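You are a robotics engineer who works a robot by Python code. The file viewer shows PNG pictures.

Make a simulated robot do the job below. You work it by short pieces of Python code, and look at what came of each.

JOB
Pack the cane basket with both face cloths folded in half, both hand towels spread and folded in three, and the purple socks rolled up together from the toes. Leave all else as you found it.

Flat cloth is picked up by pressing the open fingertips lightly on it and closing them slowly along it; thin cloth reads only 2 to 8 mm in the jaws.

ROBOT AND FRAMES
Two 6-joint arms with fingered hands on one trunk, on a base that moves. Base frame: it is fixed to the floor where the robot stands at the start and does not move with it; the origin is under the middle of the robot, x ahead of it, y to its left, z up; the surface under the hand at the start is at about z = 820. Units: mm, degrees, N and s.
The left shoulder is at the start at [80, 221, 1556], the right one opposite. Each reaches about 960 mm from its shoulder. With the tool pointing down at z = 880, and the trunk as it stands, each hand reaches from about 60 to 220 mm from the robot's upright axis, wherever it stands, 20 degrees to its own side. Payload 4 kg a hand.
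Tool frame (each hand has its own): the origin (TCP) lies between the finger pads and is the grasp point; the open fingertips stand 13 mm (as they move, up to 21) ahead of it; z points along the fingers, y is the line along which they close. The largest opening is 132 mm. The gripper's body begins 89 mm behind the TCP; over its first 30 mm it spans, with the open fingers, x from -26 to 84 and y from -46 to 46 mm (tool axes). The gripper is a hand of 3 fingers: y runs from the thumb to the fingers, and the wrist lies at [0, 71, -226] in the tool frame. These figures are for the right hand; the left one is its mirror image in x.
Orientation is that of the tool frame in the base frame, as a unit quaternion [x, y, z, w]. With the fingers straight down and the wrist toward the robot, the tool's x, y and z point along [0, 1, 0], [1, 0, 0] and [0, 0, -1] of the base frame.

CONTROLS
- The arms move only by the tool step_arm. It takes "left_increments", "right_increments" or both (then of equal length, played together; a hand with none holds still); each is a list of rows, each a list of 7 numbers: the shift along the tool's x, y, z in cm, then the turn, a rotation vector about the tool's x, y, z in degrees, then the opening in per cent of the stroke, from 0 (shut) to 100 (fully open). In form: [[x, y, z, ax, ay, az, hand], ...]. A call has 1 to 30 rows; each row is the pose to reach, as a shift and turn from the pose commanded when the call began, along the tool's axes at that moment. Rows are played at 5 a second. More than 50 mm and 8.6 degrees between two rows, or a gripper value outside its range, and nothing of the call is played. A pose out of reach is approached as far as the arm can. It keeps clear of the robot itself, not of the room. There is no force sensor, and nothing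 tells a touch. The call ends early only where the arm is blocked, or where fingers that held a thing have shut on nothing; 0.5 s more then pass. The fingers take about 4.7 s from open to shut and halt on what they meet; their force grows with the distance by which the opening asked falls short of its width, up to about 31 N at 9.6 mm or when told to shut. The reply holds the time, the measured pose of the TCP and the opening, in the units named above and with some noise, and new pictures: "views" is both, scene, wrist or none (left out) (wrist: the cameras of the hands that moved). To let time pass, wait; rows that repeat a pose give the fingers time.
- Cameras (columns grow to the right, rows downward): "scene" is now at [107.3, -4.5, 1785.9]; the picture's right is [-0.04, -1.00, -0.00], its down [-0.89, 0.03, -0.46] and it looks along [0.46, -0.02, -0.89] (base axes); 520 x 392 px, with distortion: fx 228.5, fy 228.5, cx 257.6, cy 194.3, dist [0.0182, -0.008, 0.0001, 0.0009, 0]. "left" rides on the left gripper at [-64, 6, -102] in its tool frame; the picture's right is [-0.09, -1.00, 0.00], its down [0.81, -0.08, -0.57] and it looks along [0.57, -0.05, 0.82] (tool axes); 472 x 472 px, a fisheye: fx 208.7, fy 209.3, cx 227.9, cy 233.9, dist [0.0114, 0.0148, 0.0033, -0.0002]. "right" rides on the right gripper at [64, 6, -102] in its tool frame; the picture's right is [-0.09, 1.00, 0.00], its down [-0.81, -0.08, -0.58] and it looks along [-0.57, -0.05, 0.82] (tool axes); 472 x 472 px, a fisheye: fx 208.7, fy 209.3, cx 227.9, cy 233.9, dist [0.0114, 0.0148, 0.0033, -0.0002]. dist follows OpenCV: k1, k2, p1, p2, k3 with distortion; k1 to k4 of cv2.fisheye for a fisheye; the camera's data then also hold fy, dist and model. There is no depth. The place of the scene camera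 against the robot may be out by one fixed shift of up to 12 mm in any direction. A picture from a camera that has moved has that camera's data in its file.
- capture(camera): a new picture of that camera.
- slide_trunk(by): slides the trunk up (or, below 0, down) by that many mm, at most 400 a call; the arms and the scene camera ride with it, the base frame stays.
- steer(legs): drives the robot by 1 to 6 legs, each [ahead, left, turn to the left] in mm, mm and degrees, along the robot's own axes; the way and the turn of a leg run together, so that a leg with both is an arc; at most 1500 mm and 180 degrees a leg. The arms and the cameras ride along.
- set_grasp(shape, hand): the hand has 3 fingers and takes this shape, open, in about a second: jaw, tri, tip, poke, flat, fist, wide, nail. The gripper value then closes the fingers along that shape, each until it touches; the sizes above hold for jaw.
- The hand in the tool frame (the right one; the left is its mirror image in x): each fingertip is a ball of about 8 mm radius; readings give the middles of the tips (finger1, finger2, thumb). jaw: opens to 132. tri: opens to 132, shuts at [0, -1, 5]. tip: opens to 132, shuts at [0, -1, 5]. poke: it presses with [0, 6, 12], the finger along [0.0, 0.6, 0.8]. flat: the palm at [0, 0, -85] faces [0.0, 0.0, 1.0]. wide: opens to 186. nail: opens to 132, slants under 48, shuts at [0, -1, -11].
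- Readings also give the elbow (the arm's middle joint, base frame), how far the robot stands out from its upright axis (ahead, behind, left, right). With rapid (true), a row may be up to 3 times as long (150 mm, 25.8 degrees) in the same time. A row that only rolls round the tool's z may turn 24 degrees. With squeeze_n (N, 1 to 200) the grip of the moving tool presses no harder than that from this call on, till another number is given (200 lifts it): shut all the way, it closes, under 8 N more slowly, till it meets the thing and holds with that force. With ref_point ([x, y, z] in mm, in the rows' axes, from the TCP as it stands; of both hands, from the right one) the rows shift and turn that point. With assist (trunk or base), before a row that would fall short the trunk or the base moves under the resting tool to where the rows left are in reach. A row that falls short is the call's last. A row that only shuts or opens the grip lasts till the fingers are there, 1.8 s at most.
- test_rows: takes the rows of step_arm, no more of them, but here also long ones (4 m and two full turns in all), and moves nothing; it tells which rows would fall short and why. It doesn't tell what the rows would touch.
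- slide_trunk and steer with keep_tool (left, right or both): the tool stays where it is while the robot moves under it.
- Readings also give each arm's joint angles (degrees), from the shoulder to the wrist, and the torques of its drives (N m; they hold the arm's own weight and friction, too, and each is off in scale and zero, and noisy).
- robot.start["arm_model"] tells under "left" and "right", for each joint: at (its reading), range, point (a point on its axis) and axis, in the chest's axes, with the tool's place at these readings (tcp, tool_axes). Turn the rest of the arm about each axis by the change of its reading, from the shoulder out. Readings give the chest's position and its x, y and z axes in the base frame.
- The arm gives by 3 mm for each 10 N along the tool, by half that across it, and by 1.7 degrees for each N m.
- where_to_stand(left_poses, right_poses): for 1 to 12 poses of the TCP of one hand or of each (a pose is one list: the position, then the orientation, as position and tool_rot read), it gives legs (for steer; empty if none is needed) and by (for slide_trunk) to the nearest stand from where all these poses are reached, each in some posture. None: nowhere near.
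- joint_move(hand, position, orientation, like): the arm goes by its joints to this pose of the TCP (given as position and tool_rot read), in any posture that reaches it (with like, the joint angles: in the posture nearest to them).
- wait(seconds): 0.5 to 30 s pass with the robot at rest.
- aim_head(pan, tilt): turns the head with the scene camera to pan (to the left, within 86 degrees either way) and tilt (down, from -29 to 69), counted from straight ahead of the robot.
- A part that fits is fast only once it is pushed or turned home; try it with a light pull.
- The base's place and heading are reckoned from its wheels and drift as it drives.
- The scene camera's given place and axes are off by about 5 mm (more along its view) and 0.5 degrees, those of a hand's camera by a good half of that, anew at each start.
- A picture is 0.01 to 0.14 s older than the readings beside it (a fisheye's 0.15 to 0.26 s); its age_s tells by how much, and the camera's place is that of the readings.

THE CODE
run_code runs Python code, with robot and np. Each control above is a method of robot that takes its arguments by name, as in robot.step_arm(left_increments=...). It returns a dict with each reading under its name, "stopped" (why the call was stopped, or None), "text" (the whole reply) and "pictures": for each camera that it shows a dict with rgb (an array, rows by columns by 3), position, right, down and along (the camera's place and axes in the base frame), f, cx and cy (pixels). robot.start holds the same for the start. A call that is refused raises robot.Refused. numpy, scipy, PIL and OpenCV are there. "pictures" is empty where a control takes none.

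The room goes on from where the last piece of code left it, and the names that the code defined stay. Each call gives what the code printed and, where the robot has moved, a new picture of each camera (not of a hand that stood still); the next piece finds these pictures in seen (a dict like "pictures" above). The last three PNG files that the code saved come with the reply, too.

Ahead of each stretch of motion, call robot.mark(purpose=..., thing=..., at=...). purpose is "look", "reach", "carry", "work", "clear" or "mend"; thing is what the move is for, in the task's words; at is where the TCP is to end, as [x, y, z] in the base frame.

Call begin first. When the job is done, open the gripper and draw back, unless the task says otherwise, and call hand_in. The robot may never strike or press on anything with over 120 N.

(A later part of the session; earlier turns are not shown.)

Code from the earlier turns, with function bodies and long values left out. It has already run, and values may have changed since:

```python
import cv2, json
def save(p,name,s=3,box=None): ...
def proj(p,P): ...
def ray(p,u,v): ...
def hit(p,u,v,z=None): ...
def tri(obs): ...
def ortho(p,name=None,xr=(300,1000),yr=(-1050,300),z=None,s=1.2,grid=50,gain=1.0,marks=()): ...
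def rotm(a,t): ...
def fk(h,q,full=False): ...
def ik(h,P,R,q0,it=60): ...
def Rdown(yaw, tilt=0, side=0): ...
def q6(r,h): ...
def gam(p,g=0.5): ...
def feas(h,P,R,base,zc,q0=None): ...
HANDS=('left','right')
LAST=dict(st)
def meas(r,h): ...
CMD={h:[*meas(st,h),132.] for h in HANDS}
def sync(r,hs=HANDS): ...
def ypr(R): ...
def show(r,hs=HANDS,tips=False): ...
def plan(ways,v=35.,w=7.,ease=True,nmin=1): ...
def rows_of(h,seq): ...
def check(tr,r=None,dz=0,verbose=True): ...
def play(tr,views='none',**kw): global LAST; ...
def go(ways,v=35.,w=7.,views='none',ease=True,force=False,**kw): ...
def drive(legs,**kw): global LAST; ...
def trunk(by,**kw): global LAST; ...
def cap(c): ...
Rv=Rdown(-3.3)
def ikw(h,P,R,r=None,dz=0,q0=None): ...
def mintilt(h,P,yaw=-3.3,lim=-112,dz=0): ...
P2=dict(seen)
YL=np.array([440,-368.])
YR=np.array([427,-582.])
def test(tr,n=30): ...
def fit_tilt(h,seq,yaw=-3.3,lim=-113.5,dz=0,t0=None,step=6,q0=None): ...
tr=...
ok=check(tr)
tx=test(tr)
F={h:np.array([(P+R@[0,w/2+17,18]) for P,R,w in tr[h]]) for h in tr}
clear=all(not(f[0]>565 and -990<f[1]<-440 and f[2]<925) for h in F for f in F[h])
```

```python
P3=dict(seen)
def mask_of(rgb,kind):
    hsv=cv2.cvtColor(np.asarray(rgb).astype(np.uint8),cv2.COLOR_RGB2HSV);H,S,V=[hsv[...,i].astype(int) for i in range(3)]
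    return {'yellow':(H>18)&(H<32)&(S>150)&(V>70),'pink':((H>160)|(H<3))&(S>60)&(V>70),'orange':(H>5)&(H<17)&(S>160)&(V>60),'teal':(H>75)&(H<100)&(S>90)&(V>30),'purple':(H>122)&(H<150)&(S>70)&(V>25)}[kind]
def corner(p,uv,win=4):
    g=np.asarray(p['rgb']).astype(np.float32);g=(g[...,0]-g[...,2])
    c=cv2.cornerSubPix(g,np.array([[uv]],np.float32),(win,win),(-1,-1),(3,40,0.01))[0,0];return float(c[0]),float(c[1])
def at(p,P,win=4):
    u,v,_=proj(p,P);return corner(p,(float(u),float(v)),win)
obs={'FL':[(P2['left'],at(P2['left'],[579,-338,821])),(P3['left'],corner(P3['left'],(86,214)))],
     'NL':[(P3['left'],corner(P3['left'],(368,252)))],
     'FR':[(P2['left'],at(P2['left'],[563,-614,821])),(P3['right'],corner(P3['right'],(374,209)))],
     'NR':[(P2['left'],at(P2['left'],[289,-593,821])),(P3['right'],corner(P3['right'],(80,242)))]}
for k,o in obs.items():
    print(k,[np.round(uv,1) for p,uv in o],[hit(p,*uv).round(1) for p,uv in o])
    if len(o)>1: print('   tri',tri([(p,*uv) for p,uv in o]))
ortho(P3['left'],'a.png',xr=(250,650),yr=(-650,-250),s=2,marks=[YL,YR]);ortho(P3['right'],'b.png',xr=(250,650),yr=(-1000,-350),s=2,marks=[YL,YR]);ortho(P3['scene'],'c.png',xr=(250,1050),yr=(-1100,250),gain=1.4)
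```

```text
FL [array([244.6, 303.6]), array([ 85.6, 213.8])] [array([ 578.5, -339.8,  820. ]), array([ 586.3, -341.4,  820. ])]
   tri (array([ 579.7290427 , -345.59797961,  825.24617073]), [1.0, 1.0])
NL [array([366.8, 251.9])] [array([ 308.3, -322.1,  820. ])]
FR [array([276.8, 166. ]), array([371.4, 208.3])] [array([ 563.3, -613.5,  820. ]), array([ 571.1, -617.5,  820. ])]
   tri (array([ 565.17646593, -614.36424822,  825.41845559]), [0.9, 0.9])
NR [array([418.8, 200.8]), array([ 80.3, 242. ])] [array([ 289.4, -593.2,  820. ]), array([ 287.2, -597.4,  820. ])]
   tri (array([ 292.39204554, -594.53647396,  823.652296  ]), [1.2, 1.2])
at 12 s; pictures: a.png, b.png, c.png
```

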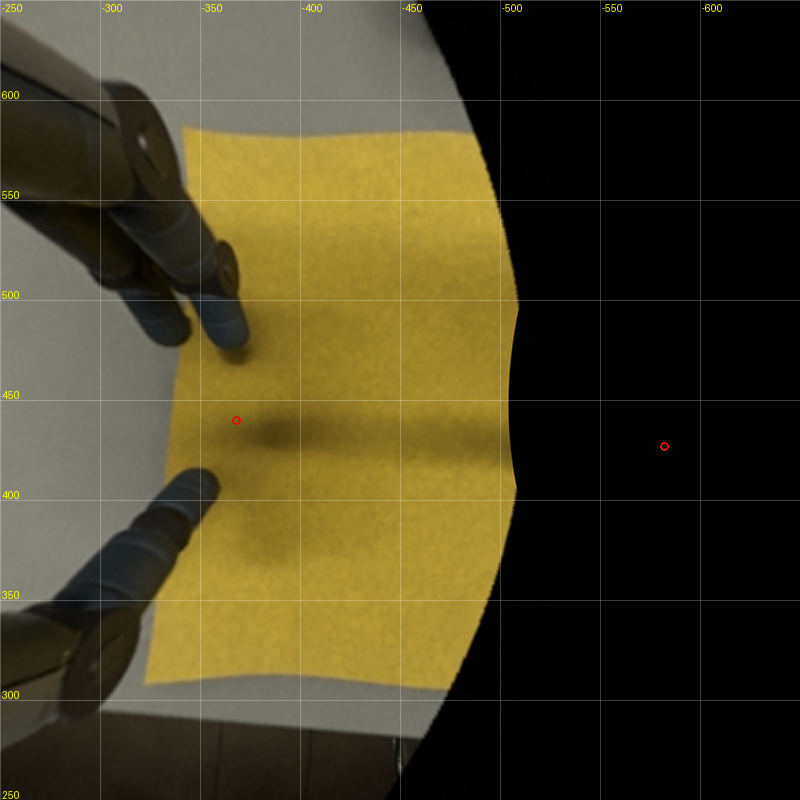

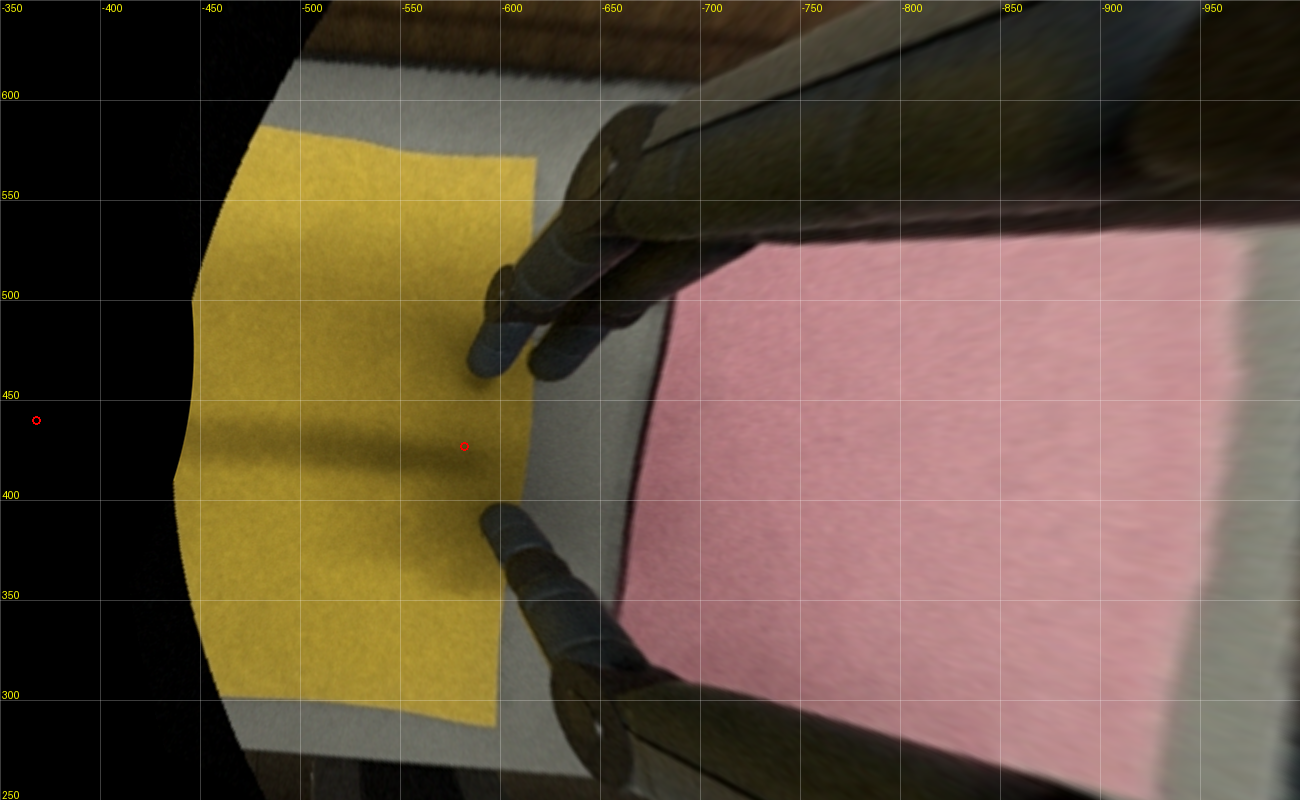

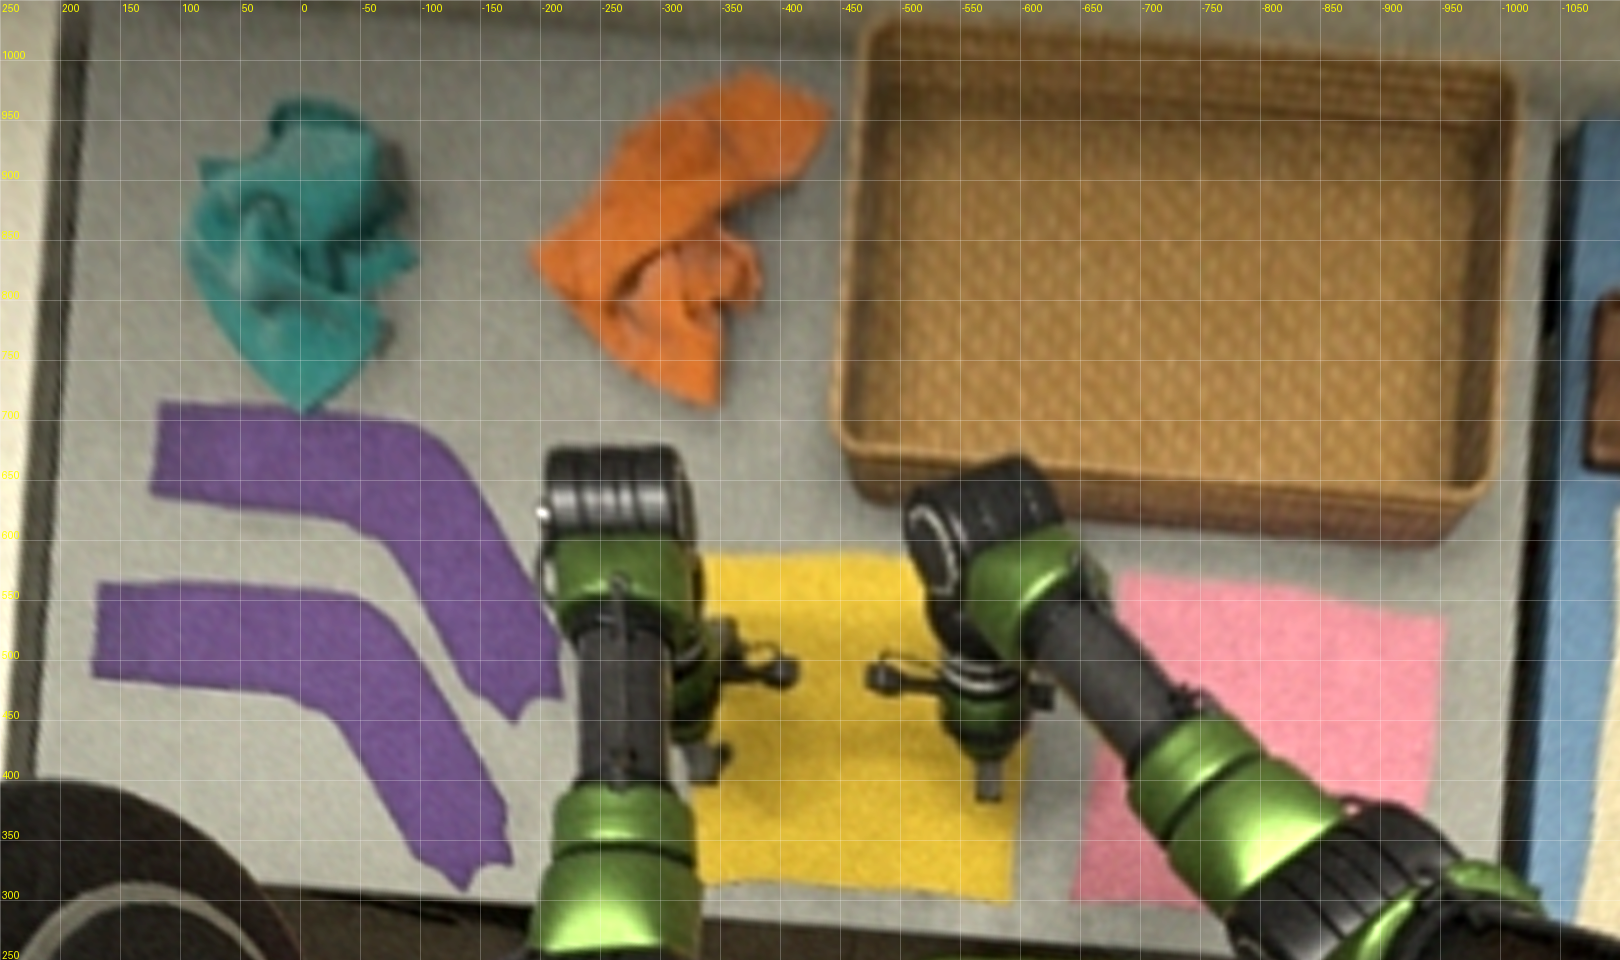

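```python
YL=np.array([445,-367.]);YR=np.array([430,-583.])
robot.mark(purpose='reach',thing='yellow face cloth',at=[445,-367,835])
t0={h:np.array(LAST[h+'_joint torques']) for h in HANDS}
r=go({'left':[([*YL,842],Rv),([*YL,834.5],Rv)],'right':[([*YR,842],Rv),([*YR,834.5],Rv)]},v=[12,4]);show(r,tips=True)
for h in HANDS: print(h,t0[h],r[h+'_joint torques'])
```

```text
t 13.4 stopped None base [59.0, -610.4, -2.7] chest z 1586.2
  left [ 446.2 -365.4  837.1] d [1.2 1.6 2.6] (np.float64(-3.4), [0.0, -0.0, -1.0]) w 45.8 q [7, 3, 68, -5, -110, -8] [[-12.2, 31.3, 4.9], [11.2, 30.9, 4.8], [0.6, -32.8, 3.9]]
  right [ 431.3 -581.   837. ] d [1.3 2.  2.5] (np.float64(-3.4), [0.0, -0.0, -1.0]) w 46.8 q [-37, 19, 46, 23, -98, 34] [[11.7, 30.0, 4.6], [-12.6, 30.4, 5.2], [-0.4, -31.6, 4.3]]
left [ 0.49  7.26 -1.27  6.24 -0.1  -0.53  0.  ] [0.69, 6.1, -1.23, 3.82, 0.11, -0.3, -0.11]
right [-0.28 11.23  0.77  7.85  0.39 -0.35 -0.02] [-0.72, 8.52, 0.63, 5.69, 0.38, -0.13, -0.1]
at 13 s; pictures: scene, right, left
```

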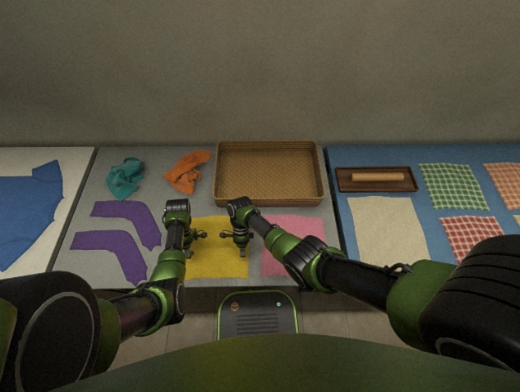

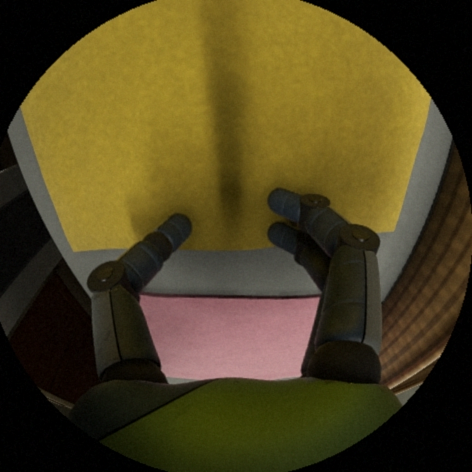

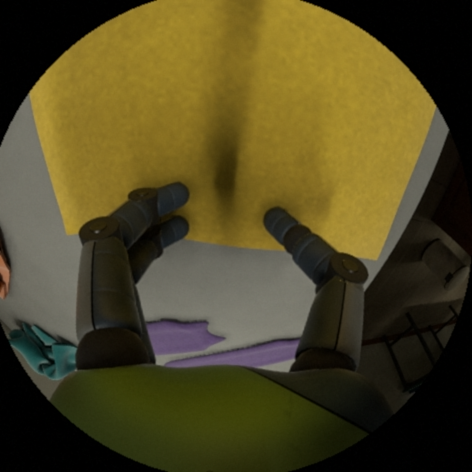

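```python
def hold(ws,n,dz=0):
    return {h:[(CMD[h][0]+np.array([0,0,dz*(i+1)/n]),CMD[h][1],CMD[h][2]+(w-CMD[h][2])*(i+1)/n) for i in range(n)] for h,w in ws.items()}
robot.mark(purpose='reach',thing='yellow face cloth',at=[445,-367,835])
r=play(hold({'left':0,'right':0},12));show(r,tips=True)
```

```text
t 18.9 stopped None base [59.0, -610.4, -2.7] chest z 1585.9
  left [ 445.8 -365.7  835.2] d [0.8 1.3 0.7] (np.float64(-3.4), [0.0, -0.0, -1.0]) w 9.9 q [7, 3, 67, -5, -110, -8] [[-12.3, 6.7, 2.7], [12.3, 7.4, 2.6], [-0.2, -7.6, -0.1]]
  right [ 431.1 -580.6  835.9] d [1.1 2.4 1.4] (np.float64(-3.3), [-0.0, 0.0, -1.0]) w 13.3 q [-37, 19, 45, 23, -98, 34] [[12.1, 9.4, 3.2], [-12.8, 7.7, 3.7], [-0.3, -9.3, 0.7]]
at 19 s; pictures: scene, right, left
```

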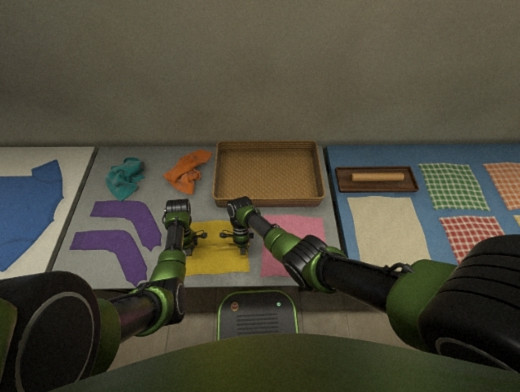

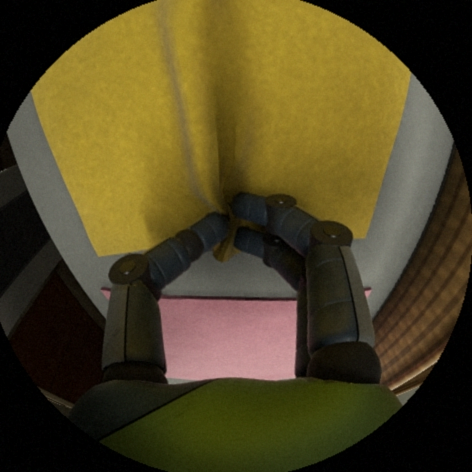

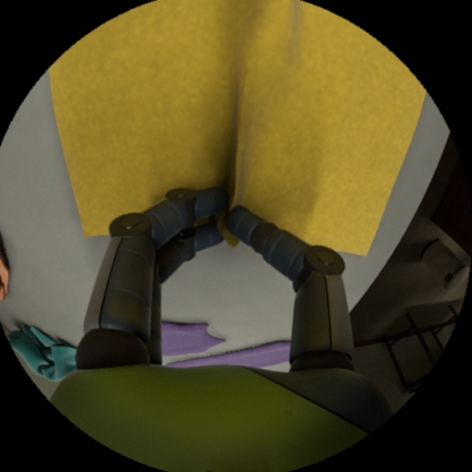

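```python
P4=dict(seen)
ortho(P4['left'],'a.png',xr=(250,650),yr=(-650,-250),s=2,z=824,marks=[YL,YR]);ortho(P4['right'],'b.png',xr=(250,650),yr=(-800,-400),s=2,z=824,marks=[YL,YR])
save(gam(P4['right'],0.6),'c.png',4,(80,150,400,400))
Pt,Rt=meas(LAST,'right')
def intool(p,uv,x,Pt=Pt,Rt=Rt):
    o=Rt.T@(p['position']-Pt);d=Rt.T@ray(p,*uv);return (o+d*(x-o[0])/d[0]).round(1)
print('thumb mid',intool(P4['right'],(130,268),11),'thumb dist',intool(P4['right'],(185,243),8),'finger mid',intool(P4['right'],(330,234),22),'finger dist',intool(P4['right'],(282,203),20))
```

```text
thumb mid [ 11.  -39.1 -45.1] thumb dist [  8.  -18.6 -26.3] finger mid [ 22.   39.  -46.5] finger dist [ 20.   27.6 -17.3]
at 19 s; pictures: a.png, b.png, c.png
```

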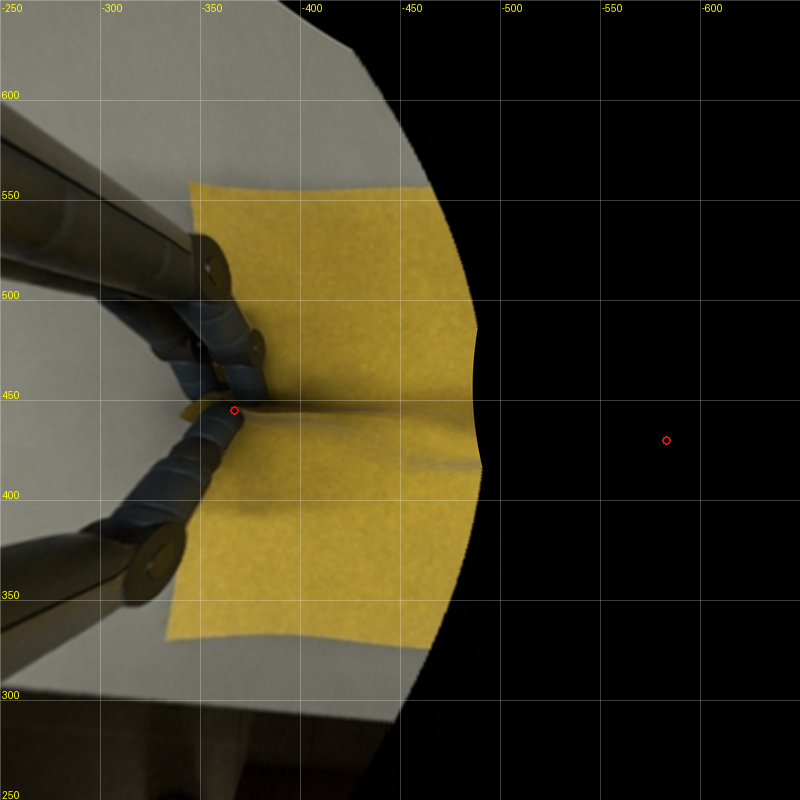

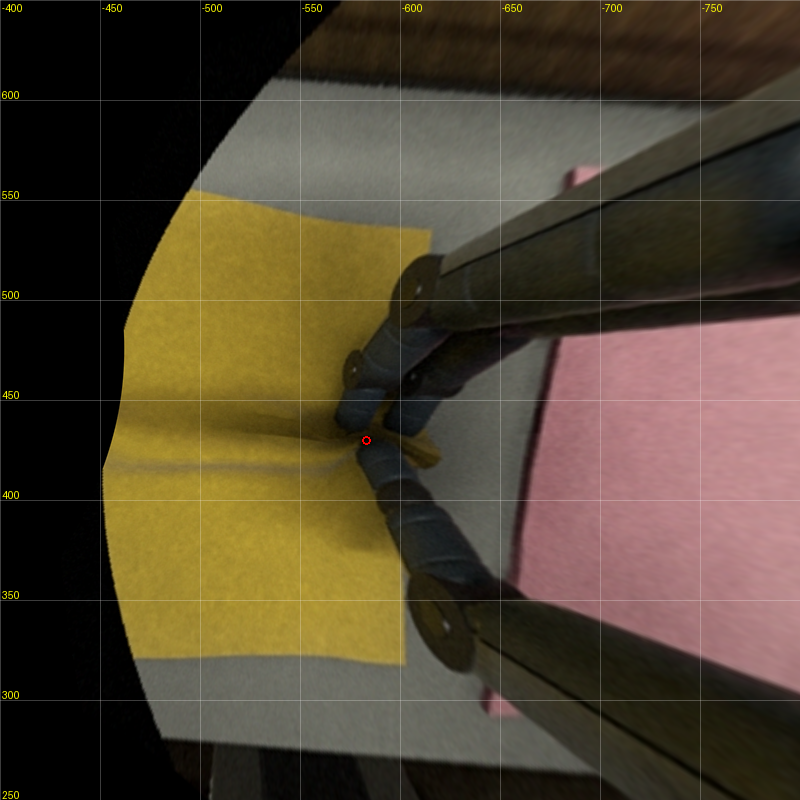

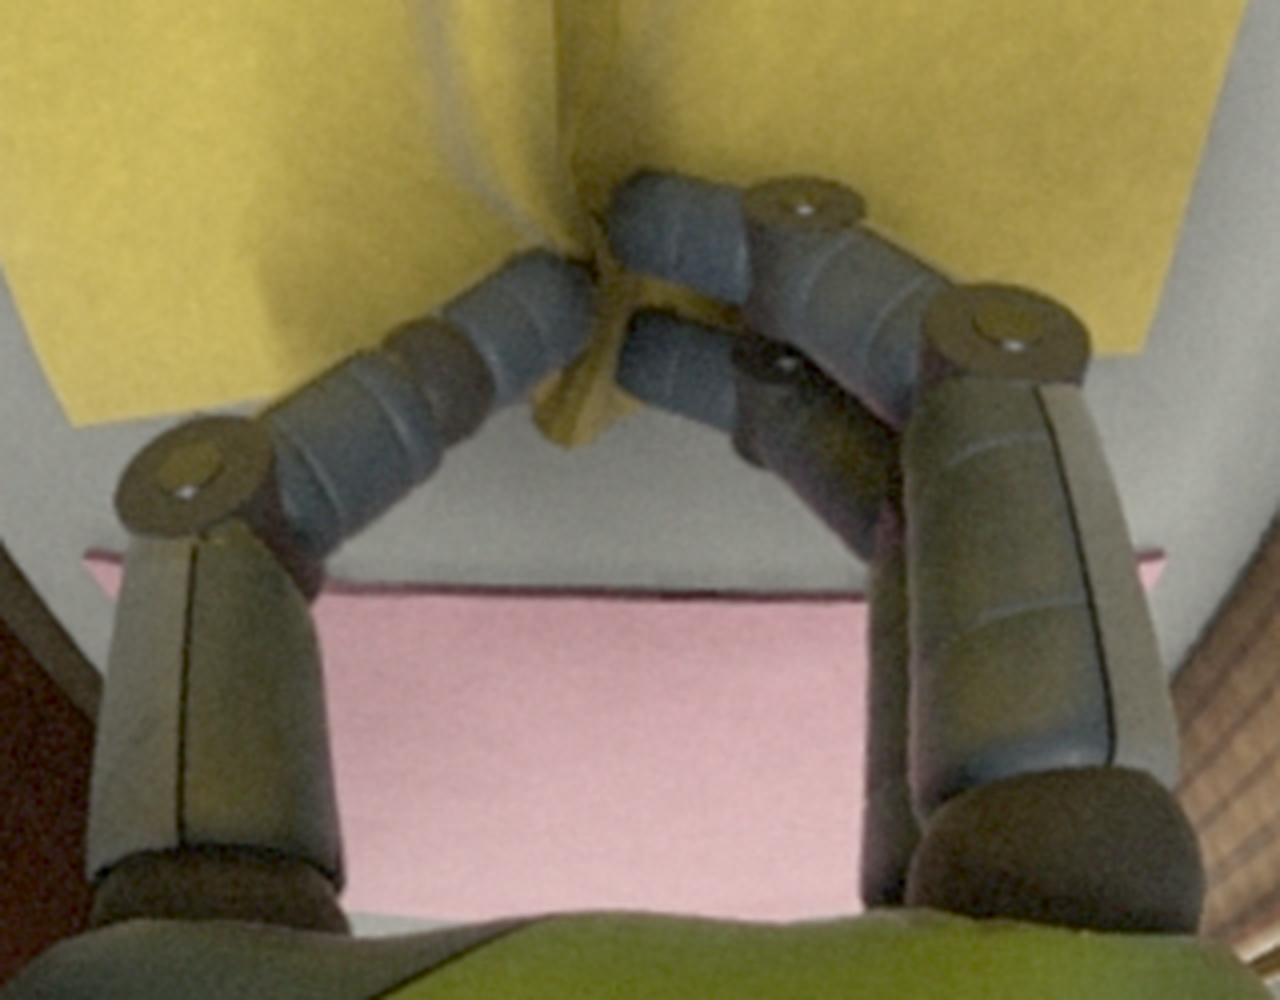

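```python
BC=np.array([780,-722.]);BH=np.radians(-3.7);BU=np.array([np.cos(BH),np.sin(BH)]);BV=np.array([-np.sin(BH),np.cos(BH)])
def B(u,v,z): return np.r_[BC+u*BU+v*BV,z]
half=np.linalg.norm(YL-YR)/2+1
def pair(c,z,t,half,yaw=-3.3):
    v=np.array([-np.sin(np.radians(yaw)),np.cos(np.radians(yaw))])
    return {'left':(np.r_[np.array(c)+half*v,z],Rdown(yaw,-t)),'right':(np.r_[np.array(c)-half*v,z],Rdown(yaw,-t))}
def ways(L): return {h:[l[h] for l in L] for h in L[0]}
c0=(YL+YR)/2
tr=plan(ways([pair(c0,870,8,half),pair(c0+[3,0],975,28,half),pair([560,-530],1070,44,half),pair([760,-620],1125,50,half),pair(B(135,85,0)[:2],1140,50,half)]),v=[14,22,32,35,30])
ok=check(tr);tx=test(tr);print(tx)
for z,u,t in [(985,135,50),(940,120,48),(880,75,42),(845,38,35)]:
    print(z,[ (lambda qe:(qe[0].round().tolist(),round(qe[1])))(ikw(h,*pair(B(u,85,0)[:2],z,t,half)[h],dz=-155)) for h in HANDS])
if ok and 'every row' in tx:
    robot.mark(purpose='carry',thing='yellow face cloth',at=B(38,192,845).tolist())
    r=play(tr);show(r)
```

```text
left rows 26 maxerr 0 at 0 qmin [-10, -20, 31, -5, -110, -10] qmax [10, 55, 119, 0, -76, 9] maxdq 11.0
right rows 26 maxerr 0 at 25 qmin [-47, -3, 30, -3, -106, 11] qmax [-10, 55, 107, 22, -76, 49] maxdq 11.0
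every row is in reach
left fingertips at the last pose, as now bent (base frame): [[933.0, -548.0, 1144.0], [934.0, -524.0, 1144.0], [922.0, -535.0, 1135.0]]
right fingertips at the last pose, as now bent (base frame): [[923.0, -742.0, 1146.0], [921.0, -766.0, 1144.0], [909.0, -753.0, 1133.0]]
985 [([-9.0, 55.0, 31.0, -2.0, -76.0, 9.0], 0), ([-10.0, 55.0, 30.0, -2.0, -76.0, 11.0], 0)]
940 [([-9.0, 56.0, 22.0, -1.0, -70.0, 9.0], 0), ([-11.0, 58.0, 18.0, -2.0, -68.0, 11.0], 0)]
880 [([-9.0, 52.0, 21.0, -0.0, -71.0, 9.0], 0), ([-11.0, 55.0, 15.0, -0.0, -68.0, 12.0], 0)]
845 [([-9.0, 56.0, 9.0, 1.0, -70.0, 9.0], 1), ([-11.0, 51.0, 18.0, 1.0, -74.0, 11.0], 4)]
t 25.7 stopped None base [59.0, -610.4, -2.7] chest z 1585.9
  left [ 926.2 -535.7 1140.2] d [-0.3  1.1  0.2] (np.float64(-3.3), [0.76, -0.04, -0.64]) w 9.1 q [-9, 51, 38, -2, -80, 8] 
  right [ 913.8 -753.6 1140.8] d [-0.1  1.4  0.8] (np.float64(-3.1), [0.76, -0.04, -0.64]) w 11.7 q [-11, 52, 37, -2, -79, 11]
at 26 s; pictures: scene, right, left
```

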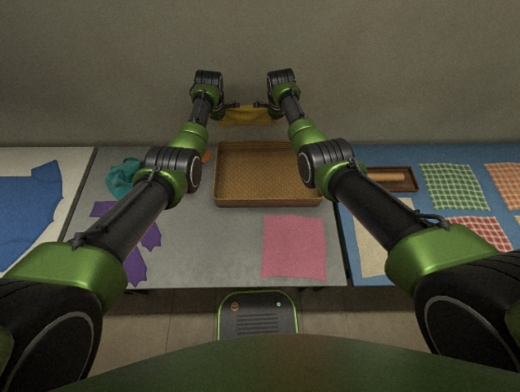

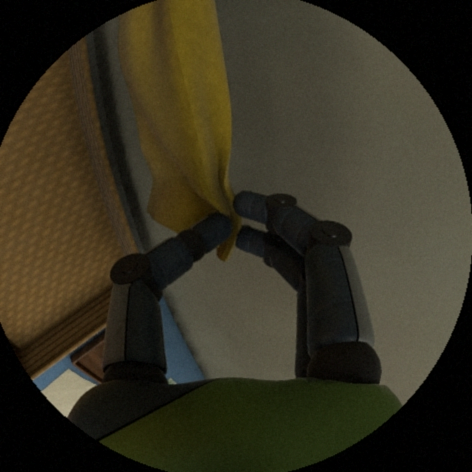

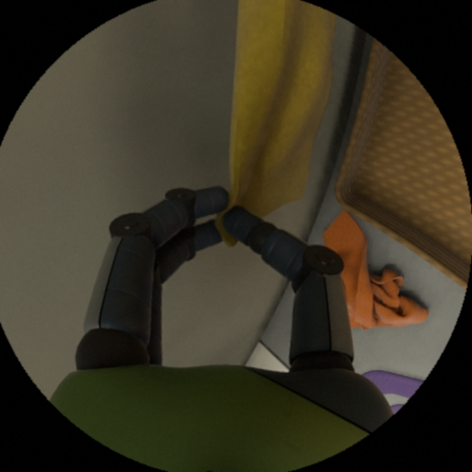

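```python
P5={c:cap(c) for c in ('scene','left','right')}
save(gam(P5['scene'],0.7),'a.png',8,(190,80,310,170));save(gam(P5['left'],0.6),'b.png',3,(150,0,400,300));save(gam(P5['right'],0.6),'c.png',3,(80,0,330,300))
def hitplane(p,uv,P0,n):
    d=ray(p,*uv);n=np.array(n,float);return p['position']+d*((np.array(P0)-p['position'])@n)/(d@n)
vv=np.r_[BV,0]
print(hitplane(P5['left'],(303,196),CMD['left'][0]+28*vv,vv).round(),hitplane(P5['right'],(147,210),CMD['right'][0]-28*vv,vv).round(),hitplane(P5['right'],(165,232),CMD['right'][0]-28*vv,vv).round())
```

```text
[ 959. -511.  994.] [ 922. -784. 1014.] [ 908. -783. 1070.]
at 26 s; pictures: a.png, b.png, c.png
```

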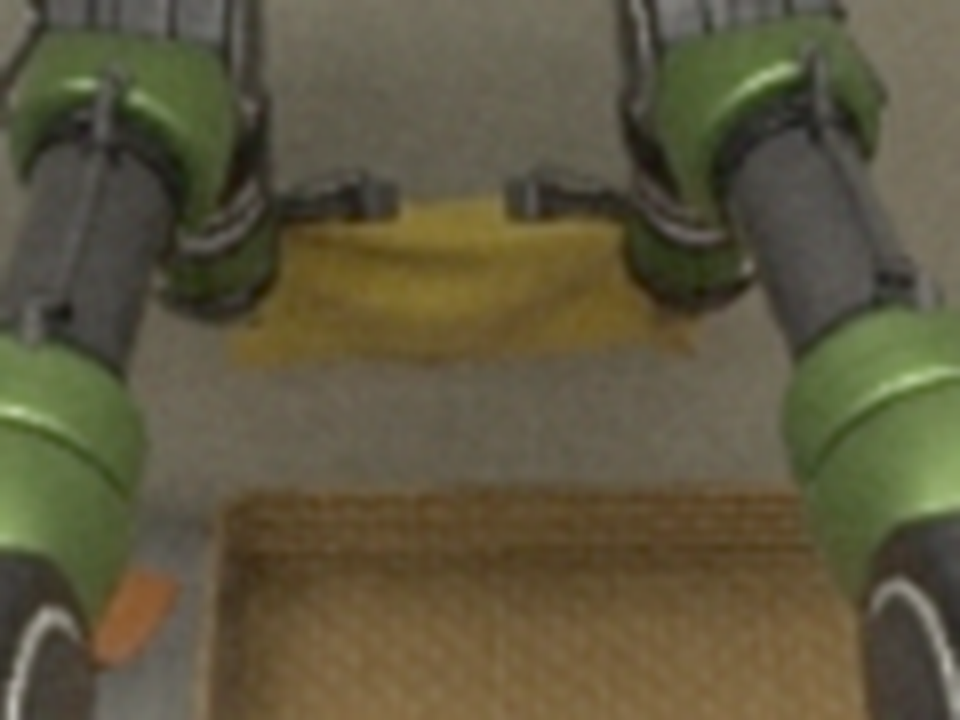

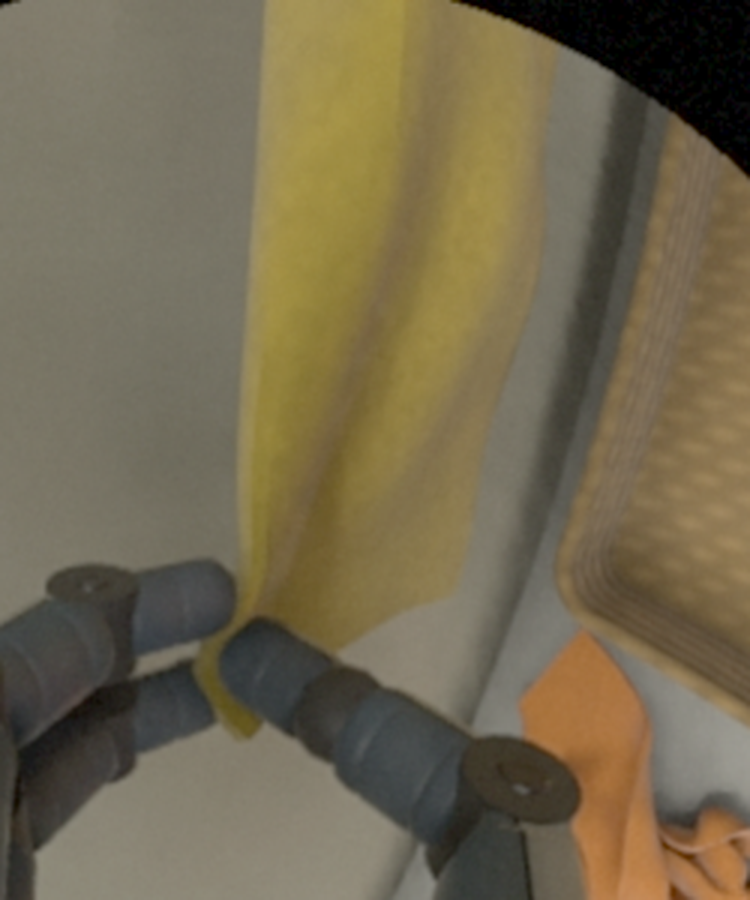

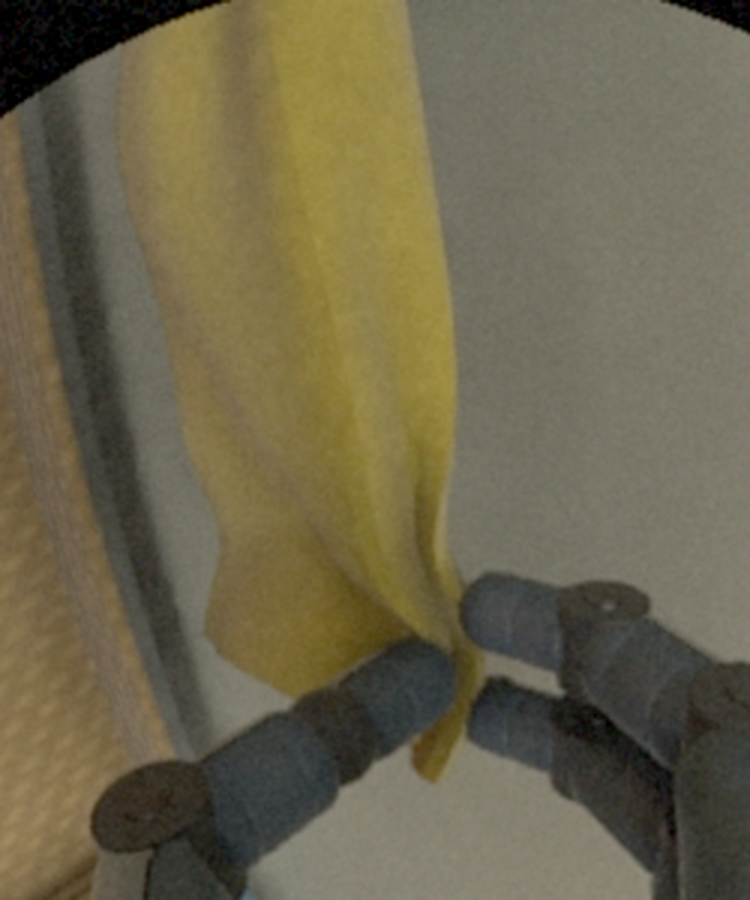

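```python
r=trunk(-170);show(r)
P6={c:cap(c) for c in ('scene','left','right')}
save(gam(P6['scene'],0.7),'a.png',6,(170,80,350,200))
```

```text
t 28.7 stopped None base [59.0, -610.4, -2.7] chest z 1416.3
  left [ 925.7 -535.8  971.1] d [0. 0. 0.] (np.float64(-3.3), [0.76, -0.04, -0.64]) w 9.1 q [-9, 52, 38, -2, -80, 8] 
  right [ 913.4 -753.5  971.5] d [0. 0. 0.] (np.float64(-3.1), [0.76, -0.04, -0.64]) w 11.7 q [-11, 52, 37, -2, -79, 11]
at 29 s; pictures: scene, right, left, a.png
```

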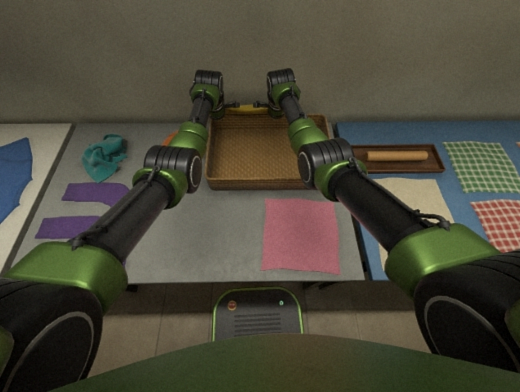

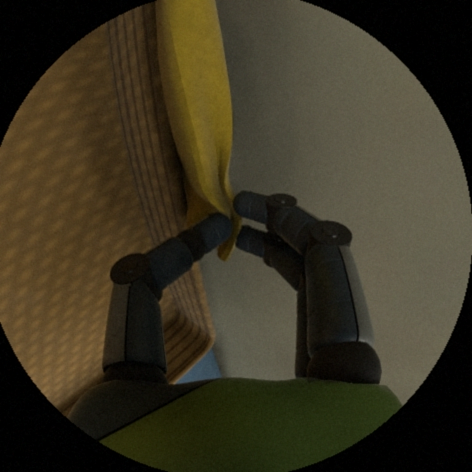

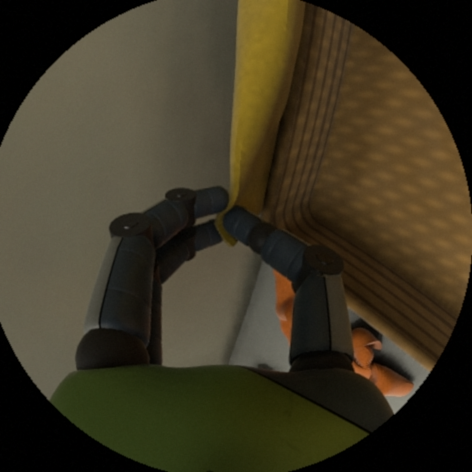

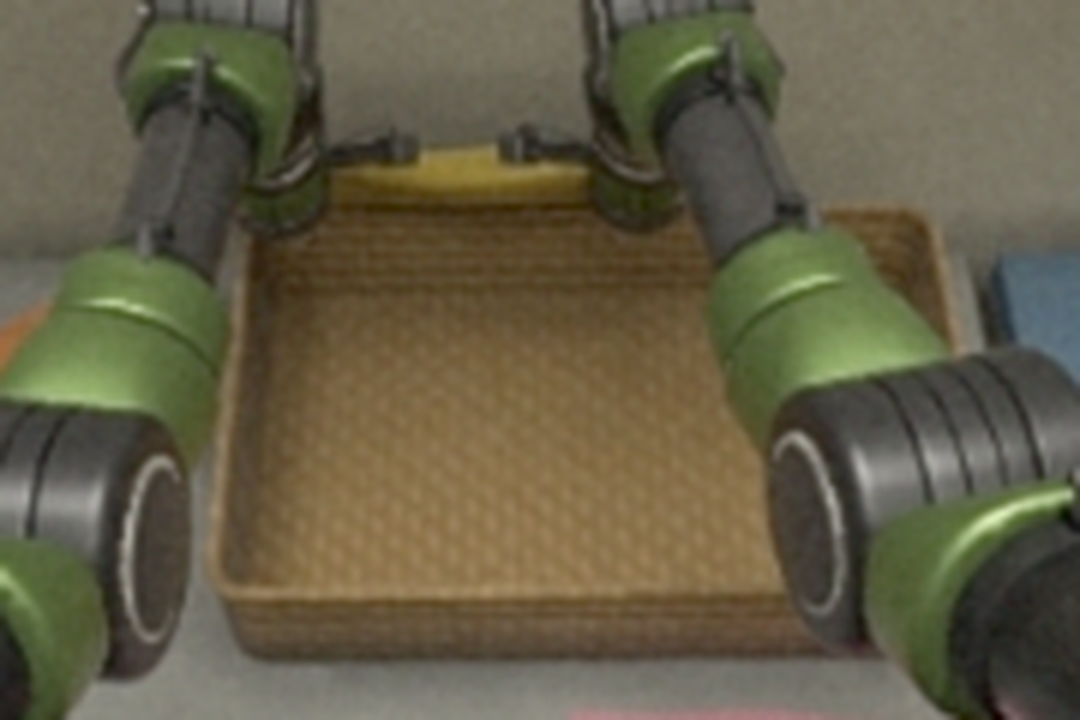

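```python
ortho(P6['scene'],'a.png',xr=(550,1050),yr=(-1050,-400),z=900,s=1.5,gain=1.5,marks=[B(u,v,0) for u in(-165,160) for v in (-250,0,250)])
tr=plan(ways([pair(B(75,85,0)[:2],935,47,half),pair(B(36,85,0)[:2],885,42,half),pair(B(18,85,0)[:2],849,36,half)]),v=[18,14,9])
ok=check(tr);tx=test(tr);print(tx)
if ok and 'every row' in tx:
    r=play(tr);show(r)
    save(gam(cap('scene'),0.7),'b.png',6,(170,80,350,200))
```

```text
left rows 15 maxerr 0 at 4 qmin [-10, 36, 39, -2, -89, 9] qmax [-9, 51, 56, 1, -80, 9] maxdq 5.0
right rows 15 maxerr 0 at 4 qmin [-12, 37, 37, -2, -88, 11] qmax [-11, 51, 55, 1, -79, 12] maxdq 5.0
every row is in reach
left fingertips at the last pose, as now bent (base frame): [[817.0, -541.0, 850.0], [819.0, -517.0, 850.0], [806.0, -529.0, 844.0]]
right fingertips at the last pose, as now bent (base frame): [[810.0, -736.0, 850.0], [806.0, -760.0, 851.0], [792.0, -747.0, 844.0]]
t 33.4 stopped None base [59.0, -610.4, -2.7] chest z 1416.3
  left [ 809.3 -529.6  850.3] d [-0.4 -0.3  1.3] (np.float64(-3.2), [0.59, -0.04, -0.81]) w 9.1 q [-10, 37, 48, 1, -89, 9] 
  right [ 796.8 -747.3  847.5] d [-0.4  0.1 -1.5] (np.float64(-3.2), [0.58, -0.04, -0.81]) w 11.6 q [-12, 39, 46, 1, -88, 12]
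at 33 s; pictures: scene, right, left, a.png, b.png
```

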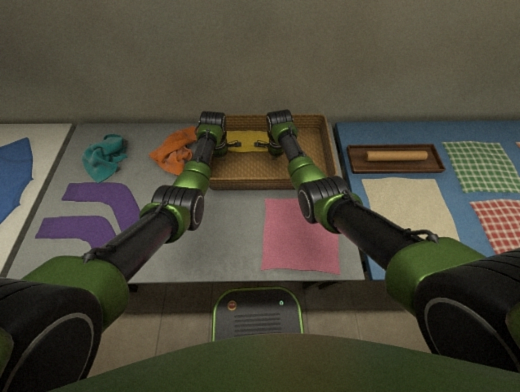

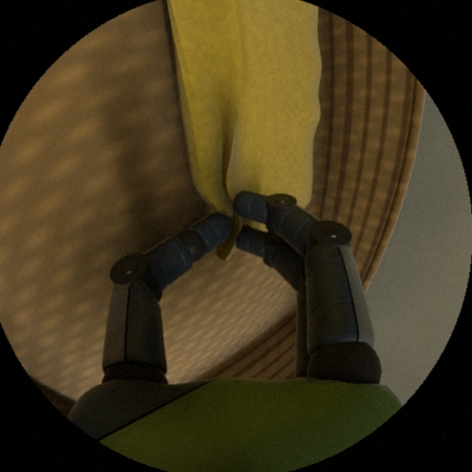

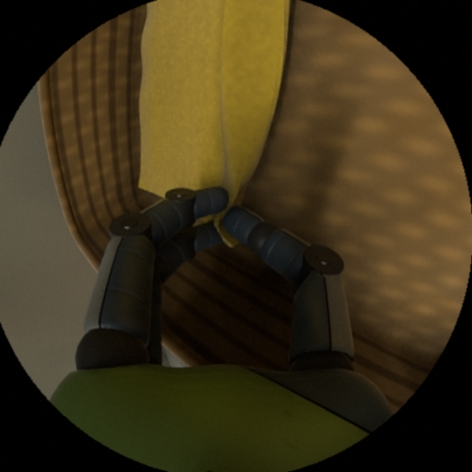

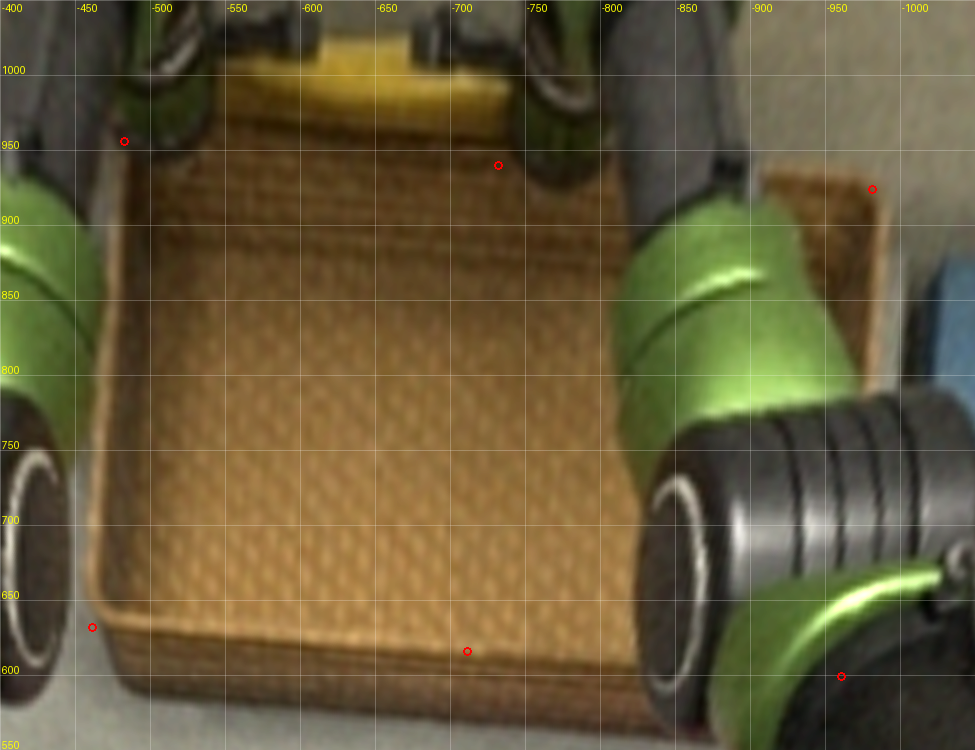

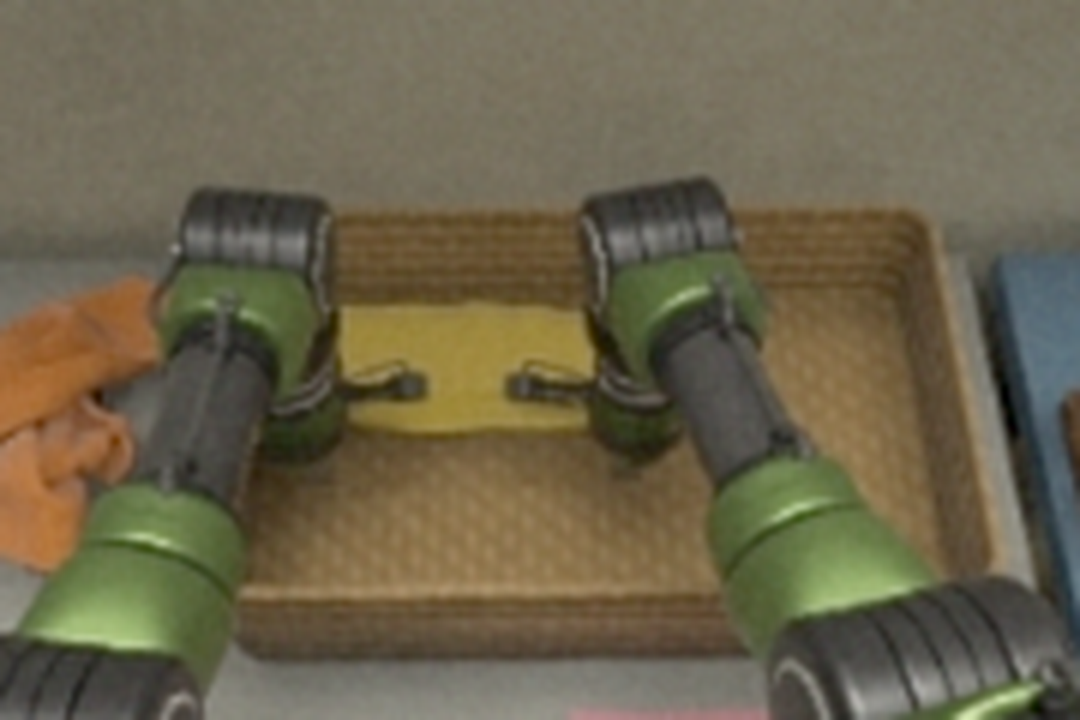

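```python
robot.mark(purpose='clear',thing='yellow face cloth',at=[785,-529,1055])
W={}
for h in HANDS:
    P,R,_=CMD[h];W[h]=[(P+R@[0,1,0],R,10),(P+R@[0,11,-2],R,32),(P+R@[0,10,-42],R,46)]
r=go(W,v=[10,6,16]);show(r)
P7={c:cap(c) for c in HANDS}
r=trunk(170);show(r)
P8={c:cap(c) for c in ('scene','left','right')}
ortho(P8['left'],'a.png',xr=(650,1000),yr=(-850,-430),z=833,s=2,gain=1.8);ortho(P8['right'],'b.png',xr=(650,1000),yr=(-850,-430),z=833,s=2,gain=1.8)
save(np.hstack([gam(P7['left'],0.7),gam(P7['right'],0.7)]),'c.png',1.6)
```

```text
t 36.8 stopped None base [59.0, -610.4, -2.7] chest z 1416.4
  left [ 793.9 -527.5  887.3] d [ 0.7  0.8 -1.6] (np.float64(-3.3), [0.59, -0.03, -0.81]) w 45.8 q [-10, 33, 62, 1, -99, 9] 
  right [ 780.7 -746.1  887.2] d [ 0.1  0.4 -1.7] (np.float64(-3.2), [0.58, -0.04, -0.81]) w 46.0 q [-12, 34, 61, 1, -98, 13] 
t 39.4 stopped None base [59.0, -610.4, -2.7] chest z 1585.7
  left [ 794.3 -527.6 1056.7] d [0. 0. 0.] (np.float64(-3.3), [0.59, -0.03, -0.81]) w 45.8 q [-10, 33, 62, 1, -99, 9] 
  right [ 780.8 -746.  1056.7] d [0. 0. 0.] (np.float64(-3.2), [0.58, -0.04, -0.81]) w 46.0 q [-12, 34, 61, 1, -98, 13]
at 39 s; pictures: scene, right, left, a.png, b.png, c.png
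```

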